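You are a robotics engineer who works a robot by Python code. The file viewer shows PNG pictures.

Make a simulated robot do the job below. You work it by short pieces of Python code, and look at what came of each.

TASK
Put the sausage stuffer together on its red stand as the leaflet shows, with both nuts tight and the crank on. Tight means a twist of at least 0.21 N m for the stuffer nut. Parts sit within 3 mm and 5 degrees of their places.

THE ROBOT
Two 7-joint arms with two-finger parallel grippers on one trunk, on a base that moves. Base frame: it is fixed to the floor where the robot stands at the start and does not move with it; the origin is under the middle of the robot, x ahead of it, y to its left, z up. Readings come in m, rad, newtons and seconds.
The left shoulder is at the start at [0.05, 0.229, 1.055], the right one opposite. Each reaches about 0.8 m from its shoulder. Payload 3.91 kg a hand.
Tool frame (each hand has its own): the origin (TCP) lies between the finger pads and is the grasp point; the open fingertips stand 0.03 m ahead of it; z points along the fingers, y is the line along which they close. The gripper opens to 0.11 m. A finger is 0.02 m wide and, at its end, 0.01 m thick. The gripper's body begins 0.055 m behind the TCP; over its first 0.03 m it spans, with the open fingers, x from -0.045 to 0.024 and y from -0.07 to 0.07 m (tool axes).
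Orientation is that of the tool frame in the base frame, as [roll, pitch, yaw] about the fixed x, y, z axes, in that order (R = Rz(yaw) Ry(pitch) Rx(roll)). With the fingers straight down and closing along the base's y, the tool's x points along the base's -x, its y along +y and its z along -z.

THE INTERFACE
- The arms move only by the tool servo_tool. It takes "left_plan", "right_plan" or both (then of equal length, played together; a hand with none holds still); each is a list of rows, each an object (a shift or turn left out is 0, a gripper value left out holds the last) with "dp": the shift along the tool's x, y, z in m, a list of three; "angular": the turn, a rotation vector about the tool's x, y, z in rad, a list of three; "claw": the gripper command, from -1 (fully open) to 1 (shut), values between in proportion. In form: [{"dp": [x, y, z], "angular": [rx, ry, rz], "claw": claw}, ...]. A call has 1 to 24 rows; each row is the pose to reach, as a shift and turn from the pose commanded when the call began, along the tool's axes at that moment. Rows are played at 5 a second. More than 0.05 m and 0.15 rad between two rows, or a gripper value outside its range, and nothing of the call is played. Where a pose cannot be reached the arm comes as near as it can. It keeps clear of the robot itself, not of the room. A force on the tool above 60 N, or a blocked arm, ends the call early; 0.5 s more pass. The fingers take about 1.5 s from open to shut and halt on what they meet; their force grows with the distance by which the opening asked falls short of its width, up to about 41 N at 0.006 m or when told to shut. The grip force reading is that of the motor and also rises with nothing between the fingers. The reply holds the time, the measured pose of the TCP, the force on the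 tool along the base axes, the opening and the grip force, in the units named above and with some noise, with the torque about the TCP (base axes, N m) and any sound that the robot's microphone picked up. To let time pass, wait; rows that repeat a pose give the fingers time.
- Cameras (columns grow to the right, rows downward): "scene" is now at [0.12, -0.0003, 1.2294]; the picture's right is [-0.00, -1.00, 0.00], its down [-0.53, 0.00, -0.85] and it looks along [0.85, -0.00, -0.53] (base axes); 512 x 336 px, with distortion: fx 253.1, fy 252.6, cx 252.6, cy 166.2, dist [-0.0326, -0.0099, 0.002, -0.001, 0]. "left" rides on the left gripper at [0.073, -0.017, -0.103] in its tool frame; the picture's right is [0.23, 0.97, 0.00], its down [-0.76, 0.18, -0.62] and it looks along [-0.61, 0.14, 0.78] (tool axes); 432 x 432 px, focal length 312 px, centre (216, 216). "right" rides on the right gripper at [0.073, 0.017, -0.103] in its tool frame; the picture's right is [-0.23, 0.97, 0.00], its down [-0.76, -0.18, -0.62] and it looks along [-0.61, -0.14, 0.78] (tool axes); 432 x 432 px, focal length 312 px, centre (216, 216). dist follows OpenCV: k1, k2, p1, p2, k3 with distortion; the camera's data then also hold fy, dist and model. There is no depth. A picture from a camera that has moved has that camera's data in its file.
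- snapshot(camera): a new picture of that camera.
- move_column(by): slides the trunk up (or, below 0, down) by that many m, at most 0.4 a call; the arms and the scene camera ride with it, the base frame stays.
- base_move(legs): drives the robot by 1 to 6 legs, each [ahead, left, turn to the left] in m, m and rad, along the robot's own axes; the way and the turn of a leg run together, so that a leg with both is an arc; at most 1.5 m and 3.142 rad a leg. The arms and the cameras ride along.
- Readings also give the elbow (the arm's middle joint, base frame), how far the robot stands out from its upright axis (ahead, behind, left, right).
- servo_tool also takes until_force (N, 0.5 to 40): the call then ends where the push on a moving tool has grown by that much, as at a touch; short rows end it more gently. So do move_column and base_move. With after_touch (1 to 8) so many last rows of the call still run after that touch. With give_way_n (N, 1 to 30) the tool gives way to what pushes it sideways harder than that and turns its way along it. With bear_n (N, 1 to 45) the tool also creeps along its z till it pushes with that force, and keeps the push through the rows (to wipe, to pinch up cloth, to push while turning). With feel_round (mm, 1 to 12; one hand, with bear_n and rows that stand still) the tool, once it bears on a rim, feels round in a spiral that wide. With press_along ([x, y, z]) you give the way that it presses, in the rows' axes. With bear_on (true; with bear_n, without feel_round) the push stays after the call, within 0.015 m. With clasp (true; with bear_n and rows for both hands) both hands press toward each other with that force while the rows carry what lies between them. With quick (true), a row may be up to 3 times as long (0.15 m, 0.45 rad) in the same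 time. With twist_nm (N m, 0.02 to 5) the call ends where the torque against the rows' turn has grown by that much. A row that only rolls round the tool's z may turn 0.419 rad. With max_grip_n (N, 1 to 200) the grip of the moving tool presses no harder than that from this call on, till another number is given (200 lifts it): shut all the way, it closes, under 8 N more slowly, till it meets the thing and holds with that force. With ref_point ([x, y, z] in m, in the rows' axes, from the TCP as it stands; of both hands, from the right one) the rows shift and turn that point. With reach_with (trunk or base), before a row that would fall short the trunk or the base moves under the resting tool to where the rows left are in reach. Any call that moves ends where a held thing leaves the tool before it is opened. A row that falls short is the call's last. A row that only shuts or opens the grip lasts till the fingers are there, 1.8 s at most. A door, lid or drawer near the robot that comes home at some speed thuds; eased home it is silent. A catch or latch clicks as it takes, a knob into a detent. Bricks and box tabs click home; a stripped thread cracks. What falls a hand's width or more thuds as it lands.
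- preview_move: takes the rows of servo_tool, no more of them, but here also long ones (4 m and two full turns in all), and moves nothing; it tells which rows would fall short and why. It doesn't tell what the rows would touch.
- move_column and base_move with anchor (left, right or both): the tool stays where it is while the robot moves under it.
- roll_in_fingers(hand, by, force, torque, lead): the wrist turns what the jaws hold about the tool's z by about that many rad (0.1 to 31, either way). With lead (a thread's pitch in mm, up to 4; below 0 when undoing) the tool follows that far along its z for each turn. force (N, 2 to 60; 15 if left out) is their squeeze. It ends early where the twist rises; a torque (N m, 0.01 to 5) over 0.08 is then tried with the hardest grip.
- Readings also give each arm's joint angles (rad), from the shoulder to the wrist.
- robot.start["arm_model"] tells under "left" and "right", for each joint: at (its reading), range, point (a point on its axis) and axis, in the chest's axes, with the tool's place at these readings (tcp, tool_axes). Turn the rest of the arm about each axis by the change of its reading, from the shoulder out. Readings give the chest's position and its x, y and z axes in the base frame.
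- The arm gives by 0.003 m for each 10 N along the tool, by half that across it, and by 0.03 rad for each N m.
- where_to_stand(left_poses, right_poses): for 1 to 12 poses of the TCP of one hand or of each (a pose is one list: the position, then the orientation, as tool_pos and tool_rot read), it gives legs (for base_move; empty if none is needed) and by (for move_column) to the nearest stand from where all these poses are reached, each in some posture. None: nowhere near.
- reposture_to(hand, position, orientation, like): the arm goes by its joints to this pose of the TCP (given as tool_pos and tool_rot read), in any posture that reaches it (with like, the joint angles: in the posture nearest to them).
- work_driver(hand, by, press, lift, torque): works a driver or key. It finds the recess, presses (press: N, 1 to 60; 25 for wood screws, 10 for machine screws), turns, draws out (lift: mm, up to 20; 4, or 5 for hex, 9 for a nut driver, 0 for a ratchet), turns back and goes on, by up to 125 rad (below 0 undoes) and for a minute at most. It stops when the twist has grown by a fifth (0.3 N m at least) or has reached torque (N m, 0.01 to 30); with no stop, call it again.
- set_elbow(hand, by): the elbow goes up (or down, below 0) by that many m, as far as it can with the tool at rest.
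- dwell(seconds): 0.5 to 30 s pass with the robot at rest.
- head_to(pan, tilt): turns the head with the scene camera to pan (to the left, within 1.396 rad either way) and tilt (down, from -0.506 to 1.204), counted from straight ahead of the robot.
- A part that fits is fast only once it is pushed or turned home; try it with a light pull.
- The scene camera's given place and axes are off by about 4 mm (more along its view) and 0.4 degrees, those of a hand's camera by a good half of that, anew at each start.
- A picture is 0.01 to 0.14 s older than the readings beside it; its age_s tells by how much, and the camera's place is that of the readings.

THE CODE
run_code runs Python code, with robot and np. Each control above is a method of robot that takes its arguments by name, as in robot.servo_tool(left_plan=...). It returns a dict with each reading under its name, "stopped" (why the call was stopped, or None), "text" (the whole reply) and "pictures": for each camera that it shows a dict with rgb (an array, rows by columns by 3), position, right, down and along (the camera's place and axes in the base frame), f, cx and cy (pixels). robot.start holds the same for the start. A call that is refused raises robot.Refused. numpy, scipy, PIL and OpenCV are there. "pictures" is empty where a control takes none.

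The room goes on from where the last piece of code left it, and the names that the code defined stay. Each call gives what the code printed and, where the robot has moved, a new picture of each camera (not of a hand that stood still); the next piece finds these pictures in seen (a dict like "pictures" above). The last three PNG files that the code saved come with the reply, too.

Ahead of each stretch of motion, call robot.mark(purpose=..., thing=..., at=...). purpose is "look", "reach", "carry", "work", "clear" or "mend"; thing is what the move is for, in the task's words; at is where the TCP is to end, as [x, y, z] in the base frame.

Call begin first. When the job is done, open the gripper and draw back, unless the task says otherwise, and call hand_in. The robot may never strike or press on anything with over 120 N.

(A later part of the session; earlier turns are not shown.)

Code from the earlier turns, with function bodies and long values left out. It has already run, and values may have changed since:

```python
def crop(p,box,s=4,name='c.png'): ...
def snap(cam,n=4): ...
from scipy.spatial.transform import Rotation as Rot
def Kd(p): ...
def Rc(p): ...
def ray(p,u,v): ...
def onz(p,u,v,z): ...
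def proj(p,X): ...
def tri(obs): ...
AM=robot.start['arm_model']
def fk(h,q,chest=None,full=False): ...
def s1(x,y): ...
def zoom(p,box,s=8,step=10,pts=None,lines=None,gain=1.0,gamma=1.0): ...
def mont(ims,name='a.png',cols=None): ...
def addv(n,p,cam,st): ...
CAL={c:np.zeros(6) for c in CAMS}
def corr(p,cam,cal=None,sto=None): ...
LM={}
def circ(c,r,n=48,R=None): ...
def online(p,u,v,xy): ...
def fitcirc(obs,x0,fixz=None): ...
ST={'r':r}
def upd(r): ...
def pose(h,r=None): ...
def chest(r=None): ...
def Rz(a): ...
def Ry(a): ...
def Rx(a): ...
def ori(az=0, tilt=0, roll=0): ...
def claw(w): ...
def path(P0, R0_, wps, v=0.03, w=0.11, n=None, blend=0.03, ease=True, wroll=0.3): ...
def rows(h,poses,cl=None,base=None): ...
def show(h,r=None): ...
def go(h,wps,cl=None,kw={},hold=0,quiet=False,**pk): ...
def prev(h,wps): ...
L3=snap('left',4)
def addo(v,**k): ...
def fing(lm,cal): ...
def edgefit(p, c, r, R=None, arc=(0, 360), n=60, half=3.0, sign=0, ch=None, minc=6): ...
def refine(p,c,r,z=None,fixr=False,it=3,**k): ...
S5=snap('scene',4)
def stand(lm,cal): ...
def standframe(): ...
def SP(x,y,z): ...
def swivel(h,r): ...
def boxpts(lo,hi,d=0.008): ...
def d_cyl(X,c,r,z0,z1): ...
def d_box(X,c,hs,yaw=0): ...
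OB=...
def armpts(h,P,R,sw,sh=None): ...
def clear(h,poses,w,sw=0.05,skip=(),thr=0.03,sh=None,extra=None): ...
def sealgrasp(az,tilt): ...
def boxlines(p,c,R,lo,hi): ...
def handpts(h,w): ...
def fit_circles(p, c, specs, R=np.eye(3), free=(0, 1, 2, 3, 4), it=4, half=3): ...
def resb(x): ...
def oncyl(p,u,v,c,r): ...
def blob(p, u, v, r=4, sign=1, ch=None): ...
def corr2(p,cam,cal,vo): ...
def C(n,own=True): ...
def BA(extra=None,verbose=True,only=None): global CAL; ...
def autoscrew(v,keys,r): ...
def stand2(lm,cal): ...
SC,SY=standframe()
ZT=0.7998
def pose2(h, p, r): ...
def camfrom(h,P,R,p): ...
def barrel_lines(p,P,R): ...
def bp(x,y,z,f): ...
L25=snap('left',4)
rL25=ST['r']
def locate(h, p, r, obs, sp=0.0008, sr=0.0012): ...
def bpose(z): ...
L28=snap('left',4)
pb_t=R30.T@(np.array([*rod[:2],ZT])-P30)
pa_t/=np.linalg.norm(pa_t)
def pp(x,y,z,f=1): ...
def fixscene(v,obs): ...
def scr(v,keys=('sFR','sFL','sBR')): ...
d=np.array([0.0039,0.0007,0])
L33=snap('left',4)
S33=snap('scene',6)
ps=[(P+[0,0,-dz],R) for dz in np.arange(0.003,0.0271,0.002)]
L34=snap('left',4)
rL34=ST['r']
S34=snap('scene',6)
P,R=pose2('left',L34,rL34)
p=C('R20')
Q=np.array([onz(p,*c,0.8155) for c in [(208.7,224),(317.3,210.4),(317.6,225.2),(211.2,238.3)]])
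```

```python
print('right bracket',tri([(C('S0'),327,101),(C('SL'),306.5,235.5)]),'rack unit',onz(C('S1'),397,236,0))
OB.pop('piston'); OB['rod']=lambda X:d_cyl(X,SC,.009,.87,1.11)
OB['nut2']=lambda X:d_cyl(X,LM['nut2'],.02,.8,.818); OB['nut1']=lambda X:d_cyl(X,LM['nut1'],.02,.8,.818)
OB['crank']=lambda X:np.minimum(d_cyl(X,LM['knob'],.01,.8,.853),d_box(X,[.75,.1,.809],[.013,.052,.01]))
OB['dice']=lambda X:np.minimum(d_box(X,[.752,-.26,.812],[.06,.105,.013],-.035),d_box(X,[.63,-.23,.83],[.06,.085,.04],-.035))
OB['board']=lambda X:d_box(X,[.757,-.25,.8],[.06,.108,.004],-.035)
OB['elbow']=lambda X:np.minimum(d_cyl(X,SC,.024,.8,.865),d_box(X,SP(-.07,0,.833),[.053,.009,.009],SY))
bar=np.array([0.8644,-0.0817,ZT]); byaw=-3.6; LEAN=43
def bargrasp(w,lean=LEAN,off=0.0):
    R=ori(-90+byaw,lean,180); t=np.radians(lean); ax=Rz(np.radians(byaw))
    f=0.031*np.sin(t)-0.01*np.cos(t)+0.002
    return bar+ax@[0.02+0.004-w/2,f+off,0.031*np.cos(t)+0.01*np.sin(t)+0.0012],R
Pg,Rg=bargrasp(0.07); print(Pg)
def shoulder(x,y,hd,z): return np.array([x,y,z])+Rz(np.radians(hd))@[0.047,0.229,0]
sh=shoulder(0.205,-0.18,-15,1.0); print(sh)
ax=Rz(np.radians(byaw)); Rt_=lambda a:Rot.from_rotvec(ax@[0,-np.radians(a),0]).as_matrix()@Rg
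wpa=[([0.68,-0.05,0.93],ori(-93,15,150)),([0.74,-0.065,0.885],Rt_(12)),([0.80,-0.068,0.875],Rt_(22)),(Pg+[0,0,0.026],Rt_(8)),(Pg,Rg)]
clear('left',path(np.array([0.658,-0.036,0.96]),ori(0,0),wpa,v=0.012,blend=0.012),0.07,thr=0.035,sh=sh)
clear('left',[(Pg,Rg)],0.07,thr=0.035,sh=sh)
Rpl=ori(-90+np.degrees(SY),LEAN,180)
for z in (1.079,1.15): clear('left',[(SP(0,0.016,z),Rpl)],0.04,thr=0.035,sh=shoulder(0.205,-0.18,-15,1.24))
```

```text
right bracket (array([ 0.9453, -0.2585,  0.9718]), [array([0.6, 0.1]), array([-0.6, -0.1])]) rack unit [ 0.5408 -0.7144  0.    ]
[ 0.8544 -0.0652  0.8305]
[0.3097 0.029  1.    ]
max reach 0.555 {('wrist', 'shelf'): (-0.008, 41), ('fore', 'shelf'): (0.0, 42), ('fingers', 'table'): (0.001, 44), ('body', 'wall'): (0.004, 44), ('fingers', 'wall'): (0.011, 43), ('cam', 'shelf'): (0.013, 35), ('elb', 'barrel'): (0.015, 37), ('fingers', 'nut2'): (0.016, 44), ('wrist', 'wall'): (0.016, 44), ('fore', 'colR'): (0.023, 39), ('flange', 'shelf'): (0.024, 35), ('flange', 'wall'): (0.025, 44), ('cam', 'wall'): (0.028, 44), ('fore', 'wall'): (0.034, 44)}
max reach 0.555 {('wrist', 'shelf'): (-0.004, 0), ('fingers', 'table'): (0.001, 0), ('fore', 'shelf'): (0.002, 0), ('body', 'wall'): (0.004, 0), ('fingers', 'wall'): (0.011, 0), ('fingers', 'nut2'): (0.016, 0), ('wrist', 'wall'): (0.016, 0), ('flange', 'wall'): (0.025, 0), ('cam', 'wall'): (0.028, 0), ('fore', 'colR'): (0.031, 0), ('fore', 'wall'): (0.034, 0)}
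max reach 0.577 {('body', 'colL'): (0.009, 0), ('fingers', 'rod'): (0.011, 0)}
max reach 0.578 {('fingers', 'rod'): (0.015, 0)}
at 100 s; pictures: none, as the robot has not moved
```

```python
robot.mark(purpose="clear", thing="piston", at=[0.56,0.26,1.13])
P,R=pose('left')
wps=[(P-0.055*R[:,2],R),([0.61,0.27,1.135],ori(17,35,145)),([0.575,0.262,1.135],ori(17,15,95)),([0.56,0.26,1.13],ori(17,0,50))]
ps=[(P,R)]+path(P,R,wps,n=23,v=0.02,w=0.13,blend=0.015)
print(max(Rot.from_matrix(a[1].T@b[1]).magnitude() for a,b in zip(ps,ps[1:])))
clear('left',ps[1:],0.05,thr=0.03); prev('left',wps)
r=upd(robot.servo_tool(left_plan=rows('left',ps,claw(0.05)))); show('left')
S35=snap('scene',6); addv('S35',S35,'scene',2); L35=snap('left',4); rL35=ST['r']; addv('L35',L35,'left',2)
zoom(S35,(150,70,260,225),6).save('a.png')
```

```text
0.1342679634337578
max reach 0.393 {('fingers', 'rod'): (0.015, 1)}
every row is in reach
left t 107.4 pos [0.5624, 0.2594, 1.1272] rot [3.135, 0.001, 2.571] F [-0.7, 0.4, 0.0] T [-0.01, 0.02, 0.0] w 0.0503 gf 0.1 
   q [1.847, 0.979, -1.435, 1.874, 1.833, -1.868, 0.37] elbow [0.3766, 0.4807, 1.2259] chest [0.1471, 0.002, 1.1703] stopped None
    ["left joints allow a turn about the tool's z of: [3.316, -2.618]"]
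at 107 s; pictures: scene, left, a.png
```

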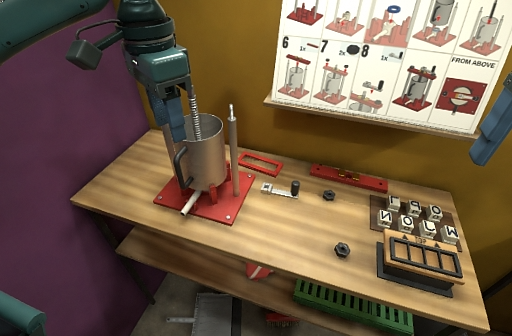

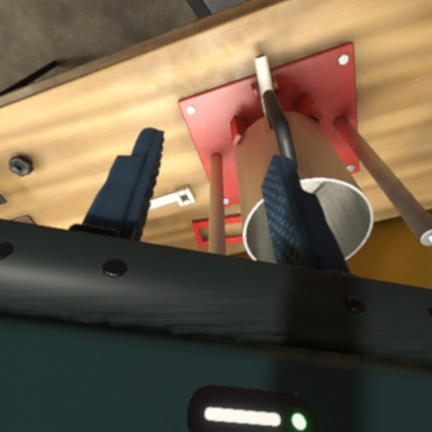

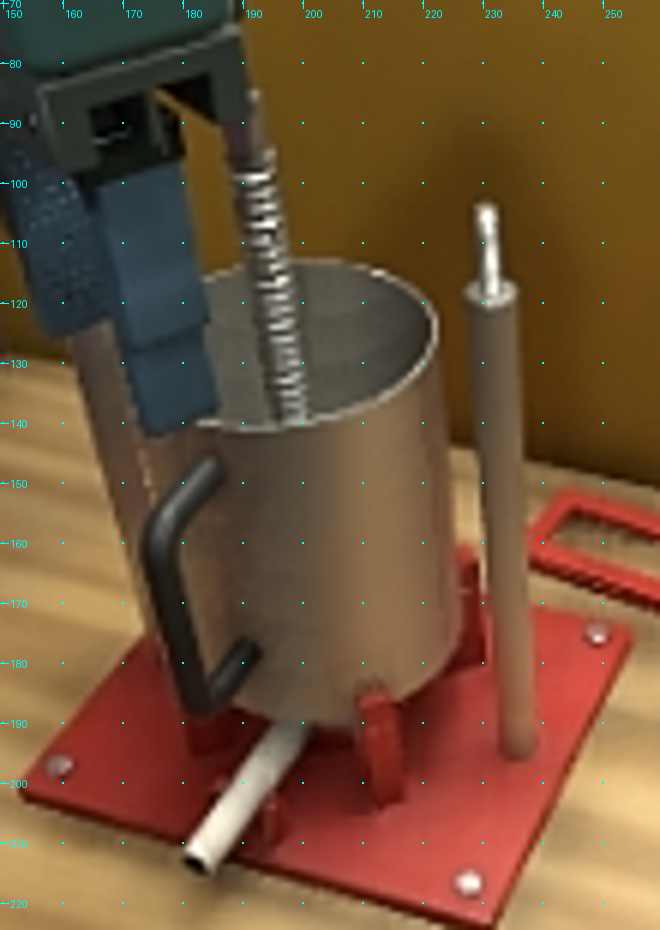

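```python
Pg,Rg=bargrasp(0.078,off=-0.004)
robot.mark(purpose="reach", thing="red crossbar", at=Pg.tolist())
r=upd(robot.base_move(legs=[[0.07,-0.176,-0.27]])); show('left'); print(r['robot x, y, heading'])
c,A=chest(); sh=c+A@np.array(AM['left']['point'][1]); P,R=pose('left')
clear('left',[(P-[0,0,0.17],R)],0.05,thr=0.06,sh=sh-[0,0,0.17],sw=0.0); print(sh,np.array(r['left_elbow'])-[0,0,.17],r['right_tool_pos'])
```

```text
left t 109.7 pos [0.6612, -0.0396, 1.1259] rot [3.137, 0.003, 2.302] F [0.5, -1.0, 0.5] T [0.02, -0.04, -0.02] w 0.0503 gf 0.2 
   q [1.845, 0.979, -1.435, 1.876, 1.831, -1.866, 0.37] elbow [0.5436, 0.2189, 1.2221] chest [0.1935, -0.1785, 1.1701] stopped None
[0.191, -0.1772, -0.261]
max reach 0.393 {('body', 'shelf'): (0.055, 0), ('elb', 'barrel'): (0.057, 0)}
[0.3014 0.0296 1.17  ] [0.5436 0.2189 1.0521] [0.4992, -0.4628, 1.2006]
at 110 s; pictures: scene, right, left
```

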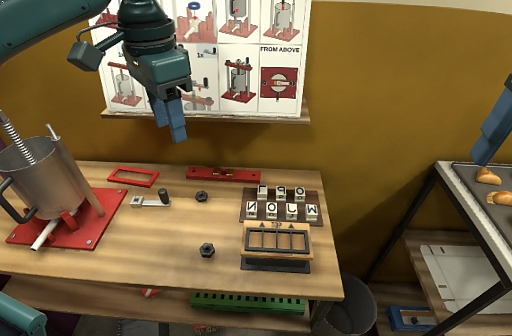

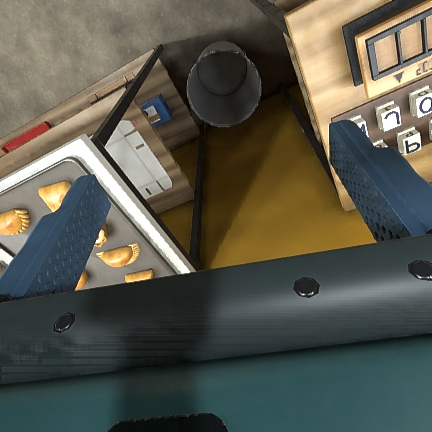

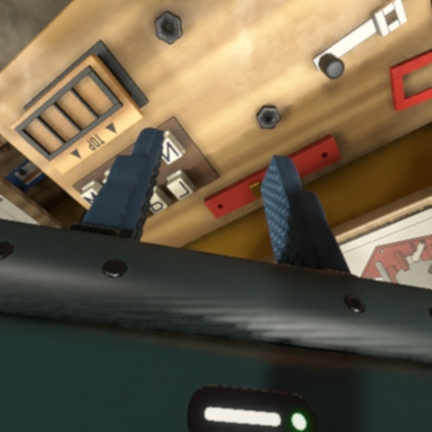

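```python
L36=snap('left',4); rL36=ST['r']; addv('L36',L36,'left',3); S36=snap('scene',4); addv('S36',S36,'scene',3)
print(r['right_elbow'], tri([(C('S36'),436,161),(corr2(seen['right'],'right',CAL,None),86,136)]))
r=upd(robot.move_column(by=-0.17)); show('left')
L37=snap('left',4); rL37=ST['r']; addv('L37',L37,'left',3); S37=snap('scene',6); addv('S37',S37,'scene',3)
zoom(S37,(80,0,340,200),5,20,gamma=.7).save('a.png')
zoom(L37,(100,0,432,280),4,20,gamma=.7).save('b.png')
```

```text
[0.3345, -0.6717, 1.2514] (array([ 0.4751, -0.414 ,  1.2006]), [array([95. , -2.3]), array([222.6, -42.6])])
left t 112.5 pos [0.6587, -0.042, 0.9566] rot [3.137, 0.003, 2.302] F [-0.9, 0.7, -0.6] T [0.0, -0.03, 0.04] w 0.0503 gf 0.0 
   q [1.85, 0.979, -1.436, 1.874, 1.834, -1.868, 0.37] elbow [0.5428, 0.2196, 1.0551] chest [0.1946, -0.1806, 0.9988] stopped None
at 112 s; pictures: scene, right, left, a.png, b.png
```

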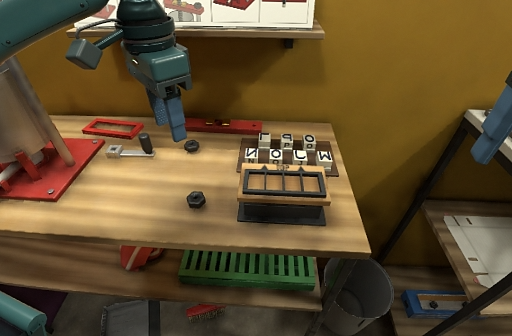

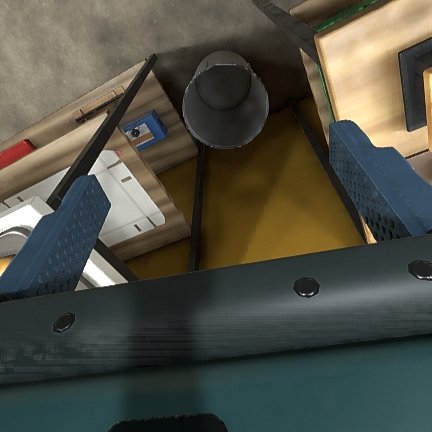

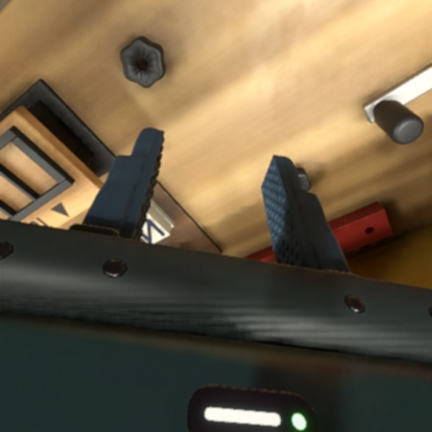

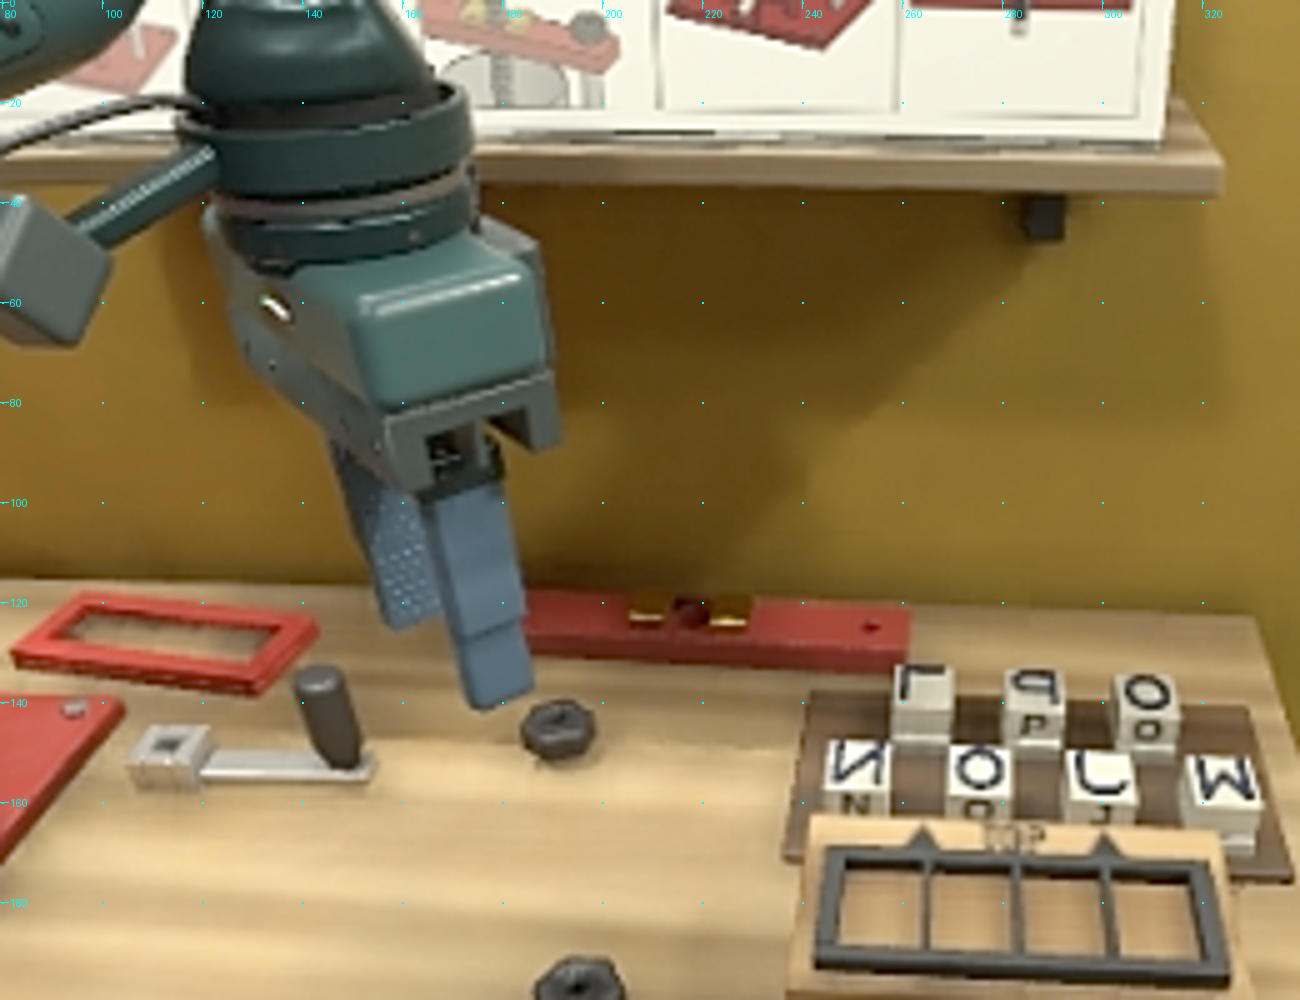

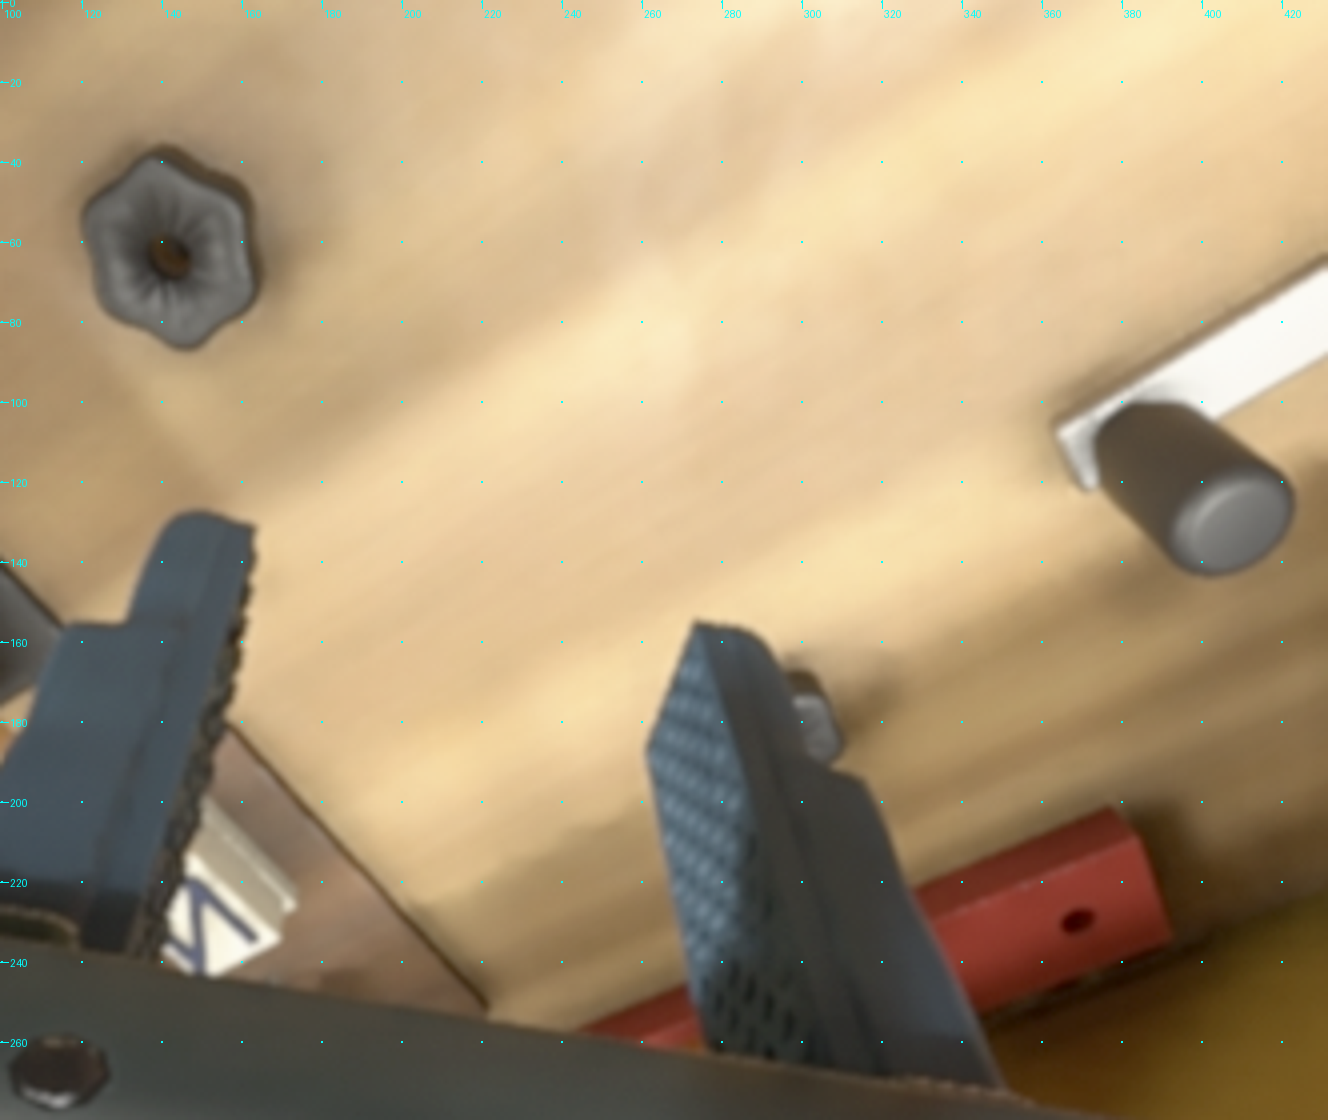

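```python
print('bracket',tri([(C('S37'),288.8,47.5),(C('S0'),327,101),(C('SL'),306.5,235.5)]),'shelf FR',tri([(C('S37'),324,31.5),(C('S0'),361.5,92),(C('SL'),336,229.5)]), online(C('S37'),324,38.3,[0.779,-0.292]))
OB['shelf']=lambda X:np.min([d_box(X,[.867,-.065,1.237],[.08,.232,.2],-0.035),d_box(X,[.92,.114,1.01],[.03,.012,.028],-0.035),d_box(X,[.87,.114,1.035],[.06,.012,.008],-0.035)],0)
def Rlean(lean,ft): return Rot.from_rotvec(ax@[0,-np.radians(ft),0]).as_matrix()@ori(-90+byaw,lean,180)
wp1=[([0.665,-0.05,0.935],ori(-93,15,-110)),([0.69,-0.062,0.90],Rot.from_rotvec([0,-.15,0]).as_matrix()@ori(-93,38,-160)),([0.73,-0.07,0.872],Rlean(50,15)),([0.79,-0.07,0.857],Rlean(50,15))]
ps1=path(*pose('left'),wp1,n=24,v=0.02,w=0.13,blend=0.02)
print(max(Rot.from_matrix(a[1].T@b[1]).magnitude() for a,b in zip(ps1,ps1[1:])))
clear('left',ps1,0.078,thr=0.035,sw=0.0); prev('left',wp1)
wp2=[([0.84,-0.069,0.853],Rlean(48,10)),(Pg+[0,0,0.008],Rg),(Pg,Rg)]
clear('left',path(np.array(wp1[-1][0]),wp1[-1][1],wp2,v=0.008,w=0.05,blend=0.008),0.078,thr=0.035,sw=0.0); prev('left',wp1+wp2)
```

```text
bracket (array([ 0.9108, -0.2479,  0.9846]), [array([-0.2,  0.9]), array([ 0.8, -0.5]), array([-0.6, -0.1])]) shelf FR (array([ 0.7714, -0.2888,  1.0508]), [array([-0.5,  0.9]), array([ 0.2, -0.2]), array([ 0.1, -0.3])]) [ 0.7788 -0.2929  1.0398]
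0.12801827416120598
max reach 0.468 {('fingers', 'table'): (0.017, 23), ('elb', 'barrel'): (0.021, 23), ('wrist', 'shelf'): (0.022, 23), ('fingers', 'nut2'): (0.024, 23), ('body', 'crank'): (0.024, 23), ('cam', 'shelf'): (0.028, 22), ('fore', 'colR'): (0.03, 23)}
every row is in reach
max reach 0.558 {('fingers', 'table'): (0.001, 13), ('wrist', 'shelf'): (0.009, 12), ('body', 'wall'): (0.009, 13), ('fingers', 'wall'): (0.011, 12), ('fingers', 'nut2'): (0.013, 13), ('elb', 'barrel'): (0.02, 2), ('wrist', 'wall'): (0.02, 13), ('body', 'crank'): (0.022, 2), ('fore', 'shelf'): (0.022, 9), ('fore', 'colR'): (0.023, 5), ('cam', 'shelf'): (0.029, 1), ('flange', 'wall'): (0.029, 12), ('body', 'nut2'): (0.033, 4), ('cam', 'wall'): (0.033, 13)}
every row is in reach
at 112 s; pictures: scene
```

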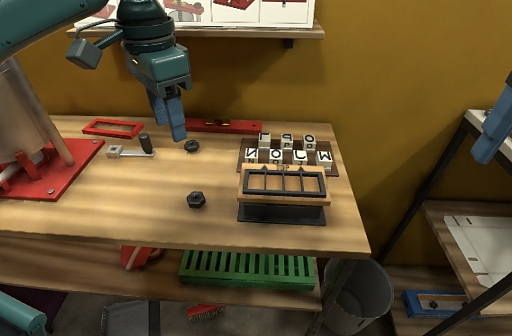

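```python
r=upd(robot.servo_tool(left_plan=rows('left',ps1,claw(0.078)))); show('left')
L38=snap('left',4); rL38=ST['r']; addv('L38',L38,'left',3); S38=snap('scene',6); addv('S38',S38,'scene',3)
P,R=pose2('left',L38,rL38); pc=camfrom('left',P,R,L38)
def barlines(p,c,Rb_):
    return boxlines(p,c,Rb_,[-.02,-.11,0],[.02,.11,.0155])+[proj(p,circ(c+Rb_@[0,y,.0155],r,32,Rb_)) for y,r in((0,.0105),(.09,.004),(-.09,.004))]
zoom(L38,(0,0,432,280),3,20,gamma=.7,lines=barlines(pc,bar,ax),pts=proj(pc,[LM['nut2']])).save('a.png')
zoom(S38,(0,0,340,220),4,20,gamma=.8).save('b.png')
```

```text
left t 117.7 pos [0.7916, -0.0696, 0.8577] rot [-2.755, -0.83, -1.925] F [-0.1, -0.2, -0.2] T [0.02, 0.01, -0.03] w 0.0788 gf 0.1 
   q [1.445, 1.107, -1.475, 1.51, 2.234, -0.951, 1.805] elbow [0.5209, 0.2451, 0.9802] chest [0.1931, -0.1802, 0.9996] stopped None
    ["left joints allow a turn about the tool's z of: [4.887, -1.222]"]
at 118 s; pictures: scene, left, a.png, b.png
```

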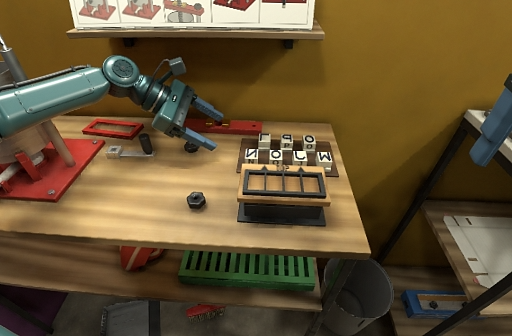

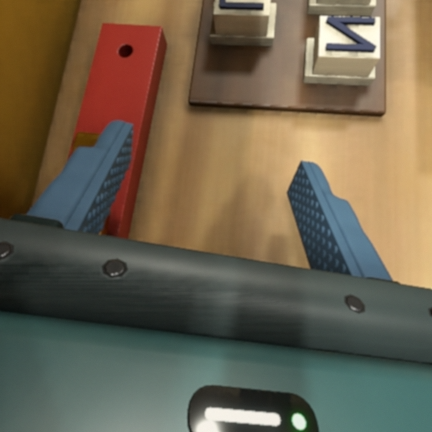

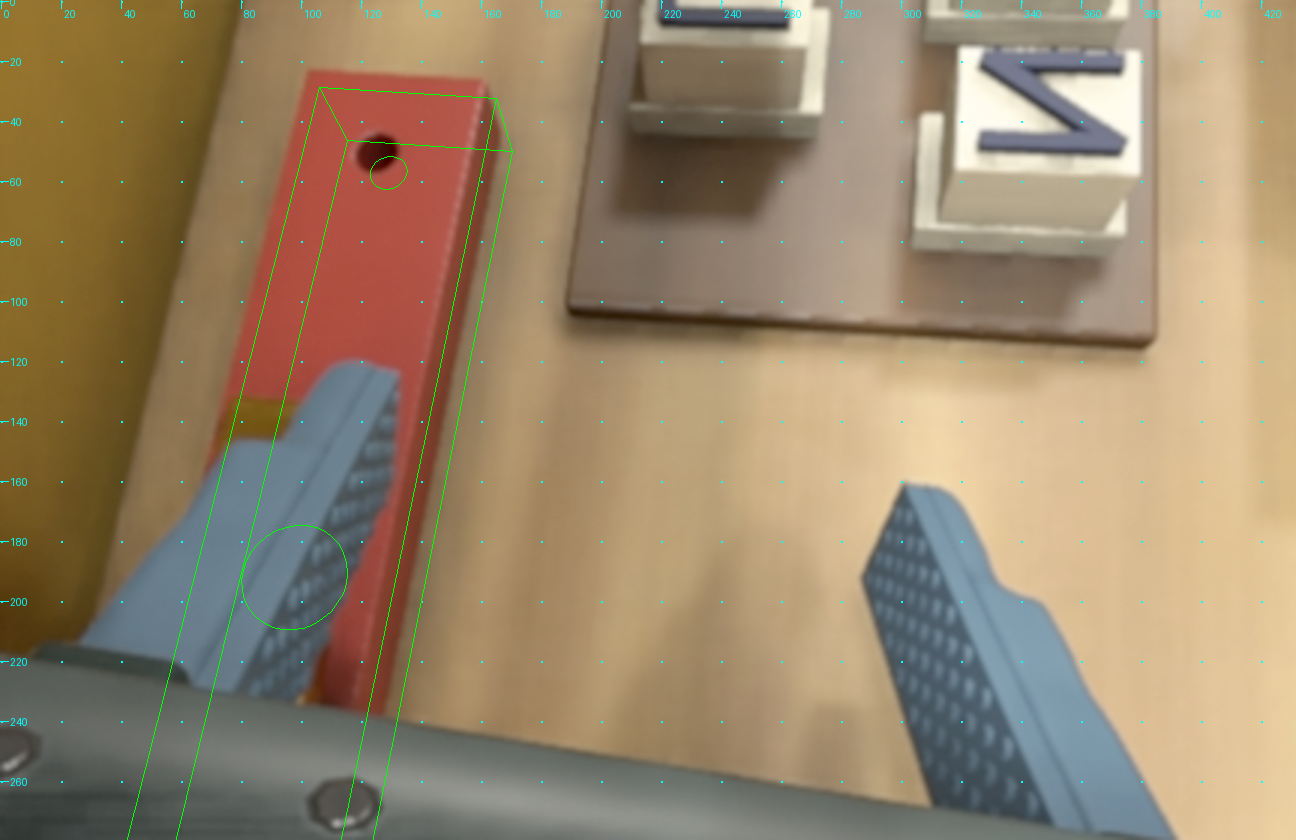

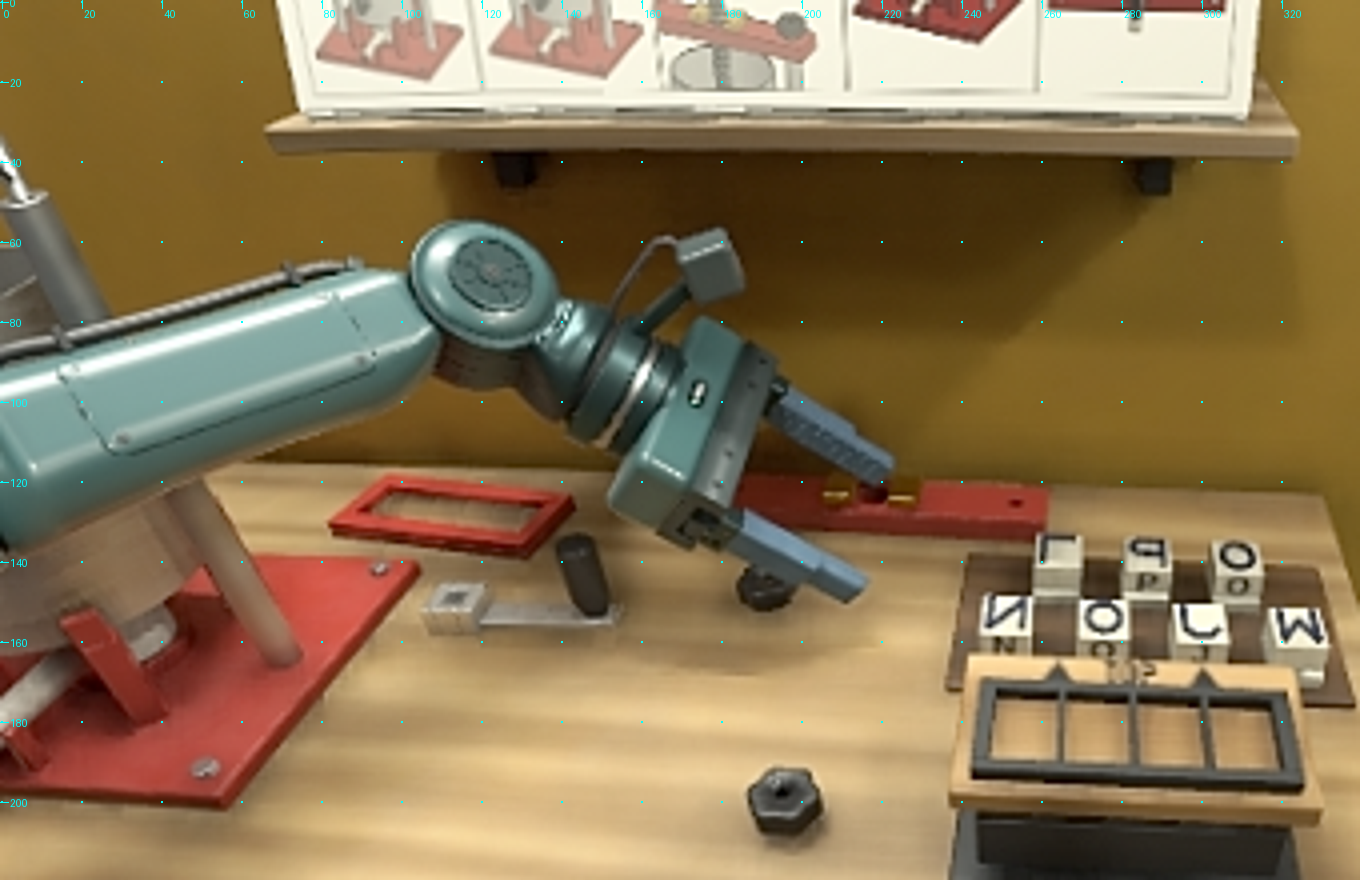

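```python
h=onz(pc,*blob(L38,125,50,9,sign=-1,ch=[1,0,0]),ZT+.0155); e=[onz(pc,*c,ZT+.0155) for c in((102,23),(160.5,26.5),(118,228),(69,152))]
print(h,e, np.degrees(np.arctan2(*(e[2]-e[1])[1::-1]))-90,np.degrees(np.arctan2(*(e[3]-e[0])[1::-1]))-90)
print('board',onz(pc,189,102,.804),onz(pc,202,2,.804),'table edge',onz(pc,79,2,ZT),onz(pc,33,195,ZT))
bar=np.array([*(h[:2]+(ax@[0,.09,0])[:2]),ZT]); print(bar)
Pg,Rg=bargrasp(0.076,off=-0.002); print(Pg)
B=pose2('left',L38,rL38)
wp2=[(Pg+[-0.01,-0.001,0.022],Rlean(48,10)),(Pg+[0,0,0.008],Rg)]
ps=path(*B,wp2,v=0.009,w=0.05,blend=0.008)
r=upd(robot.servo_tool(left_plan=rows('left',ps,claw(0.076),base=B))); show('left')
L39=snap('left',4); rL39=ST['r']; addv('L39',L39,'left',3); S39=snap('scene',4); addv('S39',S39,'scene',3)
P,R=pose2('left',L39,rL39); pc=camfrom('left',P,R,L39)
zoom(L39,(0,0,432,280),3,20,gamma=.7,lines=barlines(pc,bar,ax)).save('a.png')
zoom(S39,(80,20,280,160),6,20,gamma=.8).save('b.png')
```

```text
[ 0.8618 -0.1763  0.8153] [array([ 0.8809, -0.197 ,  0.8153]), array([ 0.8411, -0.1946,  0.8153]), array([ 0.8491, -0.0615,  0.8153]), array([ 0.8864, -0.1053,  0.8153])] -3.436028033331084 -3.3968357394062423
board [ 0.8195 -0.1482  0.804 ] [ 0.8182 -0.2257  0.804 ] table edge [ 0.9112 -0.2302  0.7998] [ 0.9149 -0.0813  0.7998]
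[ 0.8675 -0.0864  0.7998]
[ 0.8544 -0.0717  0.8305]
left t 120.7 pos [0.8539, -0.0727, 0.8365] rot [-3.133, -0.758, -1.645] F [-0.2, -0.1, 0.2] T [0.01, 0.0, 0.0] w 0.0765 gf 0.1 
   q [1.511, 0.778, -1.543, 0.937, 2.276, -1.299, 1.805] elbow [0.5851, 0.1621, 0.9857] chest [0.1931, -0.1802, 0.9993] stopped None
    ["left joints allow a turn about the tool's z of: [4.887, -1.222]"]
at 121 s; pictures: scene, left, a.png, b.png
```

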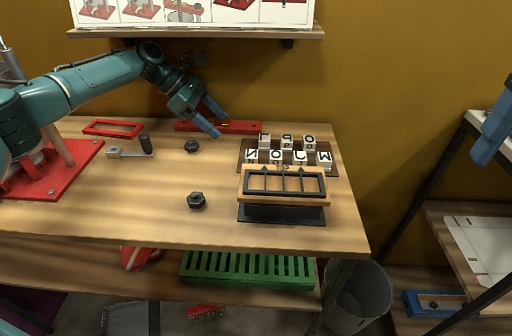

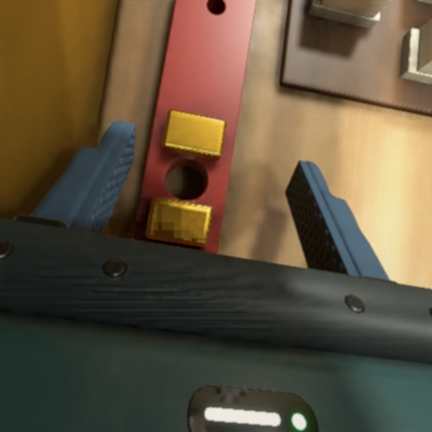

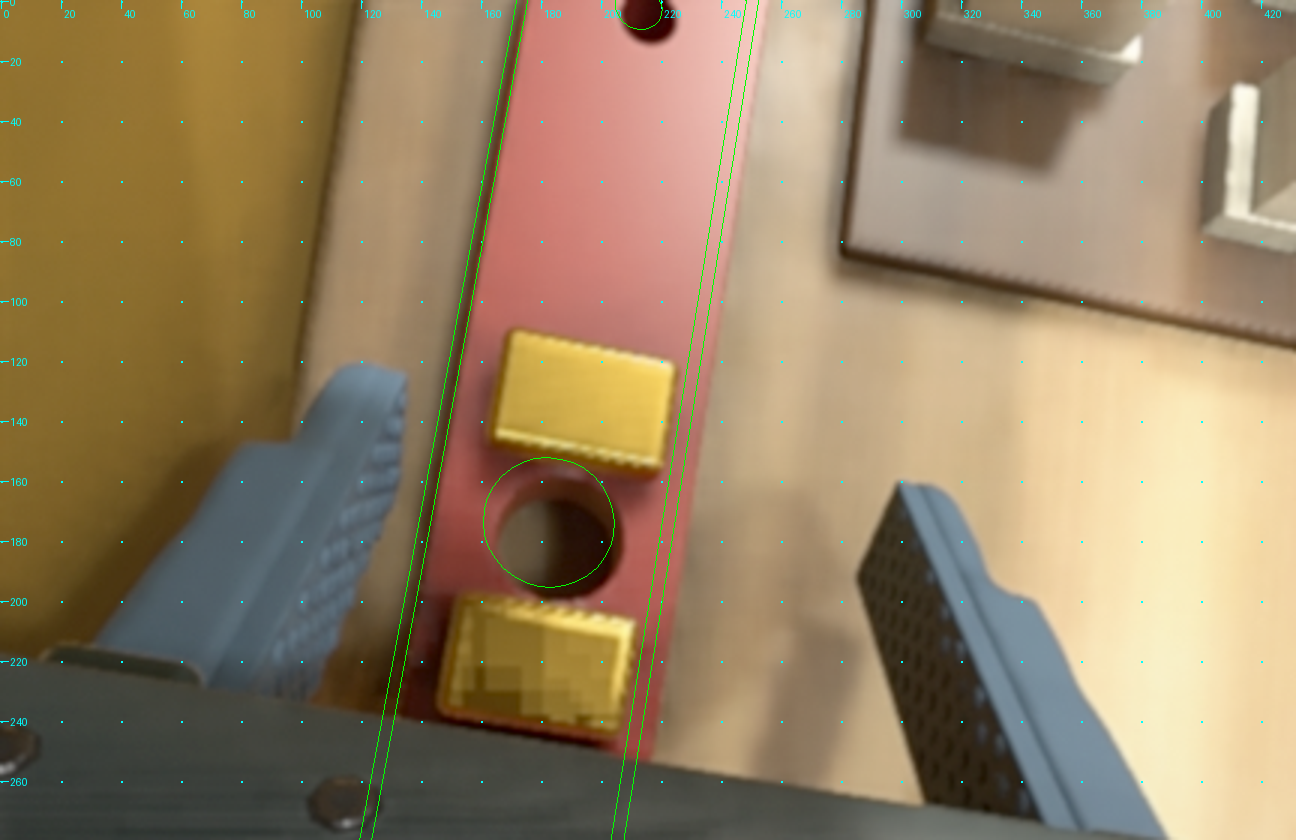

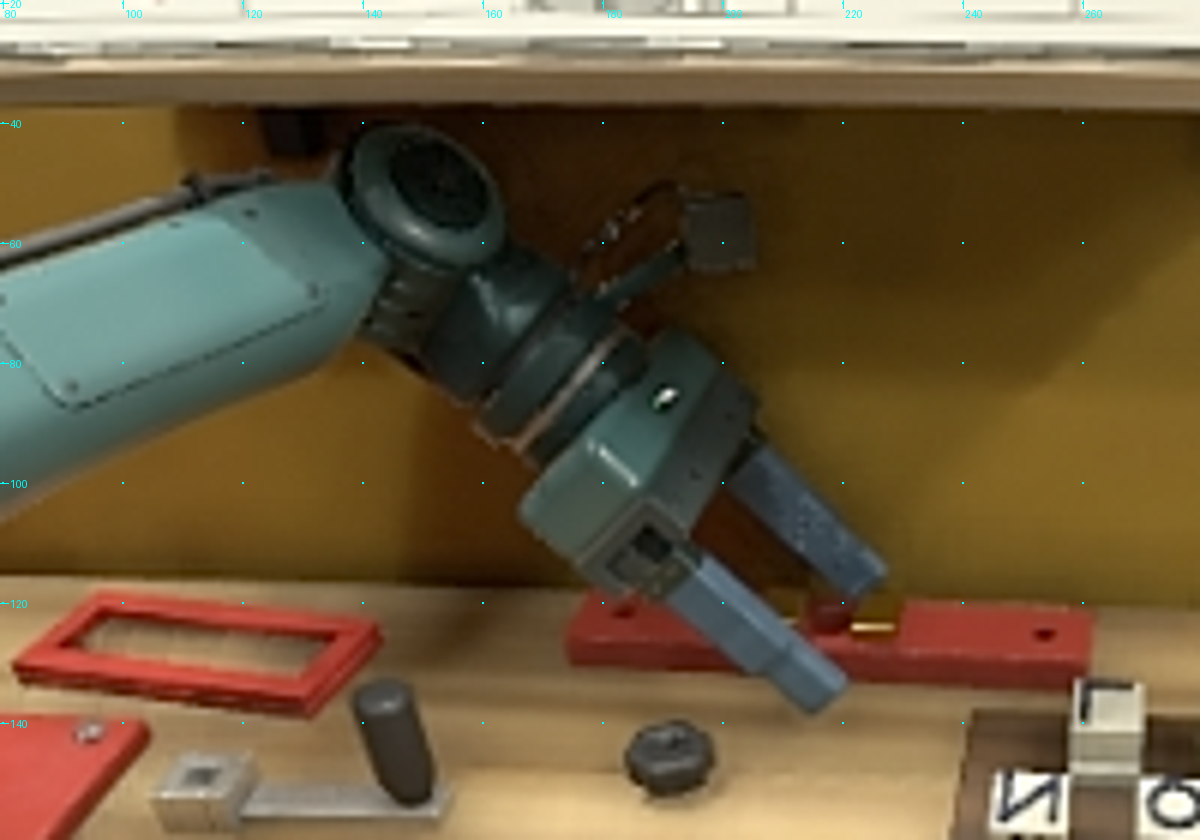

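```python
P,R=pose('left')
ps=[(P+[0,0.002,-dz],R) for dz in np.arange(0.002,0.0141,0.0015)]; ps.append((ps[-1][0]+[0,0,0.0012],R))
r=upd(robot.servo_tool(left_plan=rows('left',ps),until_force=3,after_touch=1)); show('left')
P,R=pose('left')
r=upd(robot.servo_tool(left_plan=rows('left',[(P,R)]*4,[claw(0.066),claw(0.056),claw(0.046),1.0]))); show('left')
L40=snap('left',4); rL40=ST['r']; addv('L40',L40,'left',3)
P,R=pose2('left',L40,rL40); pc=camfrom('left',P,R,L40); print(P)
zoom(L40,(100,0,340,280),4,20,gamma=.7).save('a.png')
```

```text
left t 123.2 pos [0.8535, -0.0694, 0.8291] rot [-3.132, -0.758, -1.645] F [0.3, -0.1, 0.4] T [0.01, -0.01, 0.01] w 0.0765 gf 0.1 
   q [1.494, 0.784, -1.536, 0.939, 2.272, -1.293, 1.792] elbow [0.5782, 0.1661, 0.983] chest [0.1931, -0.1802, 0.9993] stopped None
    ["left joints allow a turn about the tool's z of: [4.887, -1.222]", 'a touch in row 8; it went on from row 10']
left t 125.3 pos [0.8535, -0.0696, 0.8303] rot [-3.136, -0.757, -1.64] F [0.9, -0.1, 0.8] T [0.06, 0.02, 0.0] w 0.0398 gf 41.6 
   q [1.496, 0.784, -1.536, 0.939, 2.272, -1.293, 1.796] elbow [0.5782, 0.1661, 0.983] chest [0.1931, -0.1801, 0.9993] stopped None
    ["left joints allow a turn about the tool's z of: [4.887, -1.222]"]
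[ 0.8543 -0.0699  0.8305]
at 125 s; pictures: scene, left, a.png
```

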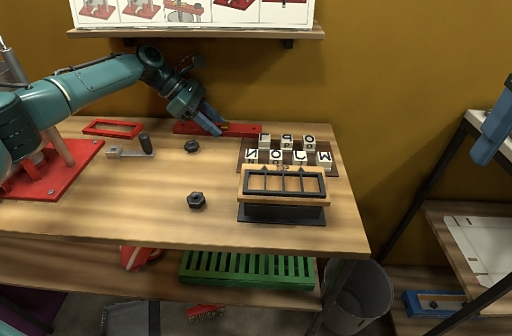

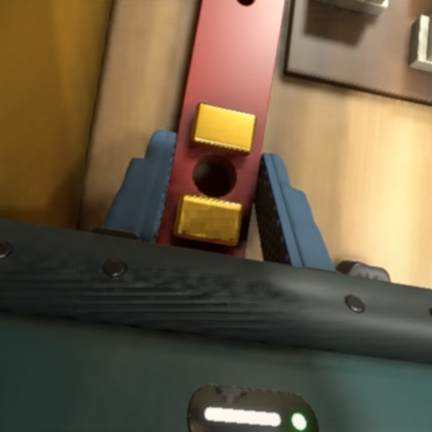

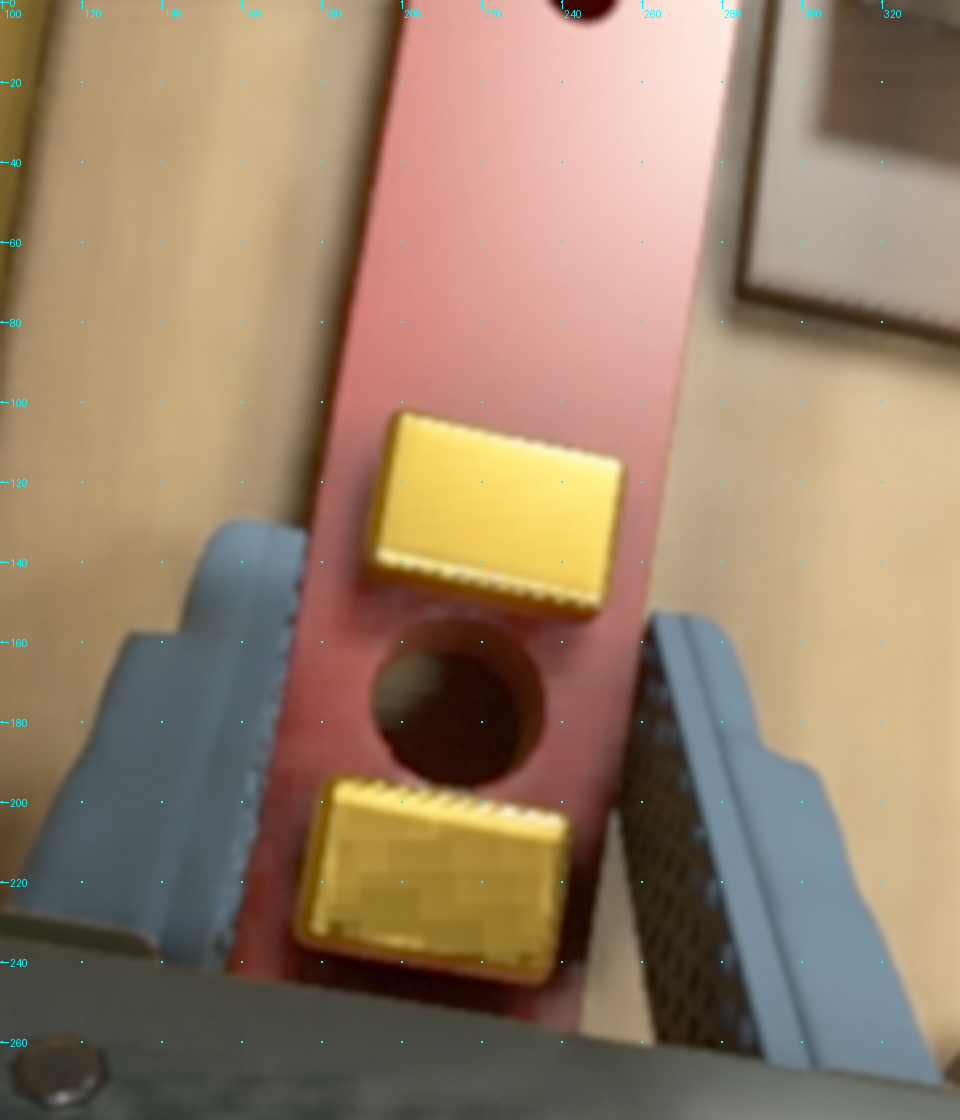

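```python
P40,R40=pose2('left',L40,rL40); pc=camfrom('left',P40,R40,L40); zt=ZT+.0155
q=refine(pc,onz(pc,214,174.5,zt),0.0105,sign=1,ch=[1,0,0],arc=(0,360),half=2.5,minc=3); print(q)
e=[onz(pc,*c,zt) for c in((200.3,2),(176.5,131),(283.5,2),(261.7,153))]
a1=np.degrees(np.arctan2(*(e[1]-e[0])[1::-1]))-90; a2=np.degrees(np.arctan2(*(e[3]-e[2])[1::-1]))-90; print(a1,a2,np.linalg.norm(e[0]-e[2]),np.degrees(np.arctan2(R40[1,1],R40[0,1])))
bt_t=R40.T@(q[0]-P40); Rb_t=R40.T@Rz(np.radians((a1+a2)/2)); print(bt_t,Rb_t)
held=boxpts([-.02,-.11,-.0155],[.02,.11,0.006],.008)@Rb_t.T+bt_t
OB['dice']=lambda X:np.minimum(d_box(X,[.755,-.26,.815],[.055,.10,.02],-.035),d_box(X,[.63,-.23,.83],[.06,.085,.045],-.035))
P,R=pose('left')
wps=[(P+[0,0,0.012],R),(P+[0,0,0.034],Rlean(47,18)),(P+[-0.008,0,0.052],Rlean(51,35)),(P+[-0.06,0,0.058],Rlean(51,35)),([0.735,-0.068,0.915],Rlean(46,20)),([0.69,-0.06,0.935],R)]
ps=path(P,R,wps,n=22,v=0.014,w=0.1,blend=0.008)
print(max(Rot.from_matrix(a[1].T@b[1]).magnitude() for a,b in zip(ps,ps[1:])))
clear('left',ps[2:],0.04,thr=0.035,sw=-0.05,extra=held); prev('left',wps)
```

```text
(array([ 0.8535, -0.0834,  0.8153]), np.float64(0.010326352389206653), np.float64(0.12), 60)
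-3.847658214750936 -3.1806130291632115 0.04249227899156391 176.2281780164384
[-0.0006 -0.      0.0204] [[-0.0061 -0.7268  0.6868]
 [-1.      0.0045 -0.004 ]
 [-0.0001 -0.6868 -0.7268]]
0.09482721183366427
max reach 0.549 {('wrist', 'shelf'): (0.005, 2), ('body', 'wall'): (0.007, 0), ('cam', 'shelf'): (0.013, 6), ('held', 'table'): (0.015, 0), ('held', 'dice'): (0.015, 0), ('fingers', 'table'): (0.017, 0), ('held', 'board'): (0.018, 0), ('fore', 'shelf'): (0.018, 2), ('elb', 'barrel'): (0.021, 5), ('fore', 'colR'): (0.023, 4), ('body', 'crank'): (0.025, 8), ('fingers', 'wall'): (0.027, 1), ('held', 'crank'): (0.027, 13), ('wrist', 'wall'): (0.03, 0), ('held', 'wall'): (0.03, 5), ('held', 'nut2'): (0.031, 9), ('body', 'shelf'): (0.032, 13), ('flange', 'wall'): (0.034, 0)}
every row is in reach
at 125 s; pictures: scene
```

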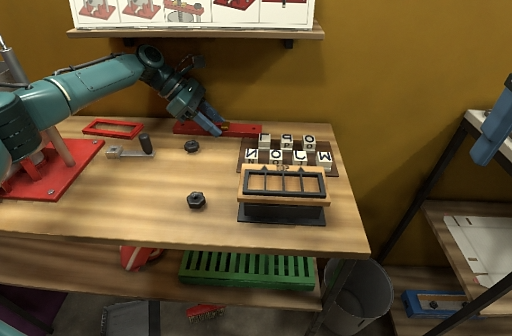

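```python
P,R=pose('left'); Pb0,Rb0=P.copy(),R.copy()
wps=[(P+[-0.002,0,0.02],Rlean(45,16)),(P+[-0.008,0,0.042],Rlean(50,35)),(P+[-0.06,0,0.056],Rlean(51,35)),([0.735,-0.068,0.912],Rlean(46,20)),([0.69,-0.06,0.935],R)]
ps=path(P+[0,0,0.008],R,wps,n=22,v=0.014,w=0.1,blend=0.008)
clear('left',ps,0.04,thr=0.022,sw=-0.05,extra=held)
robot.mark(purpose="carry", thing="red crossbar onto the two columns", at=[0.704,0.314,1.079])
r=go('left',[(P+[0,0,0.008],R)],n=3,hold=3,cl=1)
L41=snap('left',3); rL41=ST['r']
zoom(L41,(100,0,340,280),3,20,gamma=.7).save('a.png')
```

```text
max reach 0.559 {('body', 'wall'): (0.006, 0), ('held', 'table'): (0.008, 0), ('wrist', 'shelf'): (0.008, 0), ('fingers', 'table'): (0.009, 0), ('held', 'board'): (0.009, 0), ('held', 'dice'): (0.014, 2), ('wrist', 'wall'): (0.02, 0), ('elb', 'barrel'): (0.021, 6), ('body', 'crank'): (0.021, 9)}
left t 126.6 pos [0.8533, -0.0688, 0.8381] rot [-3.138, -0.755, -1.642] F [0.1, -0.5, -3.9] T [0.01, 0.0, -0.03] w 0.0398 gf 41.3 
   q [1.508, 0.784, -1.532, 0.939, 2.267, -1.307, 1.81] elbow [0.5764, 0.1647, 0.985] chest [0.1934, -0.1801, 0.9993] stopped None
    ["left joints allow a turn about the tool's z of: [4.887, -1.222]"]
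at 127 s; pictures: scene, left, a.png
```

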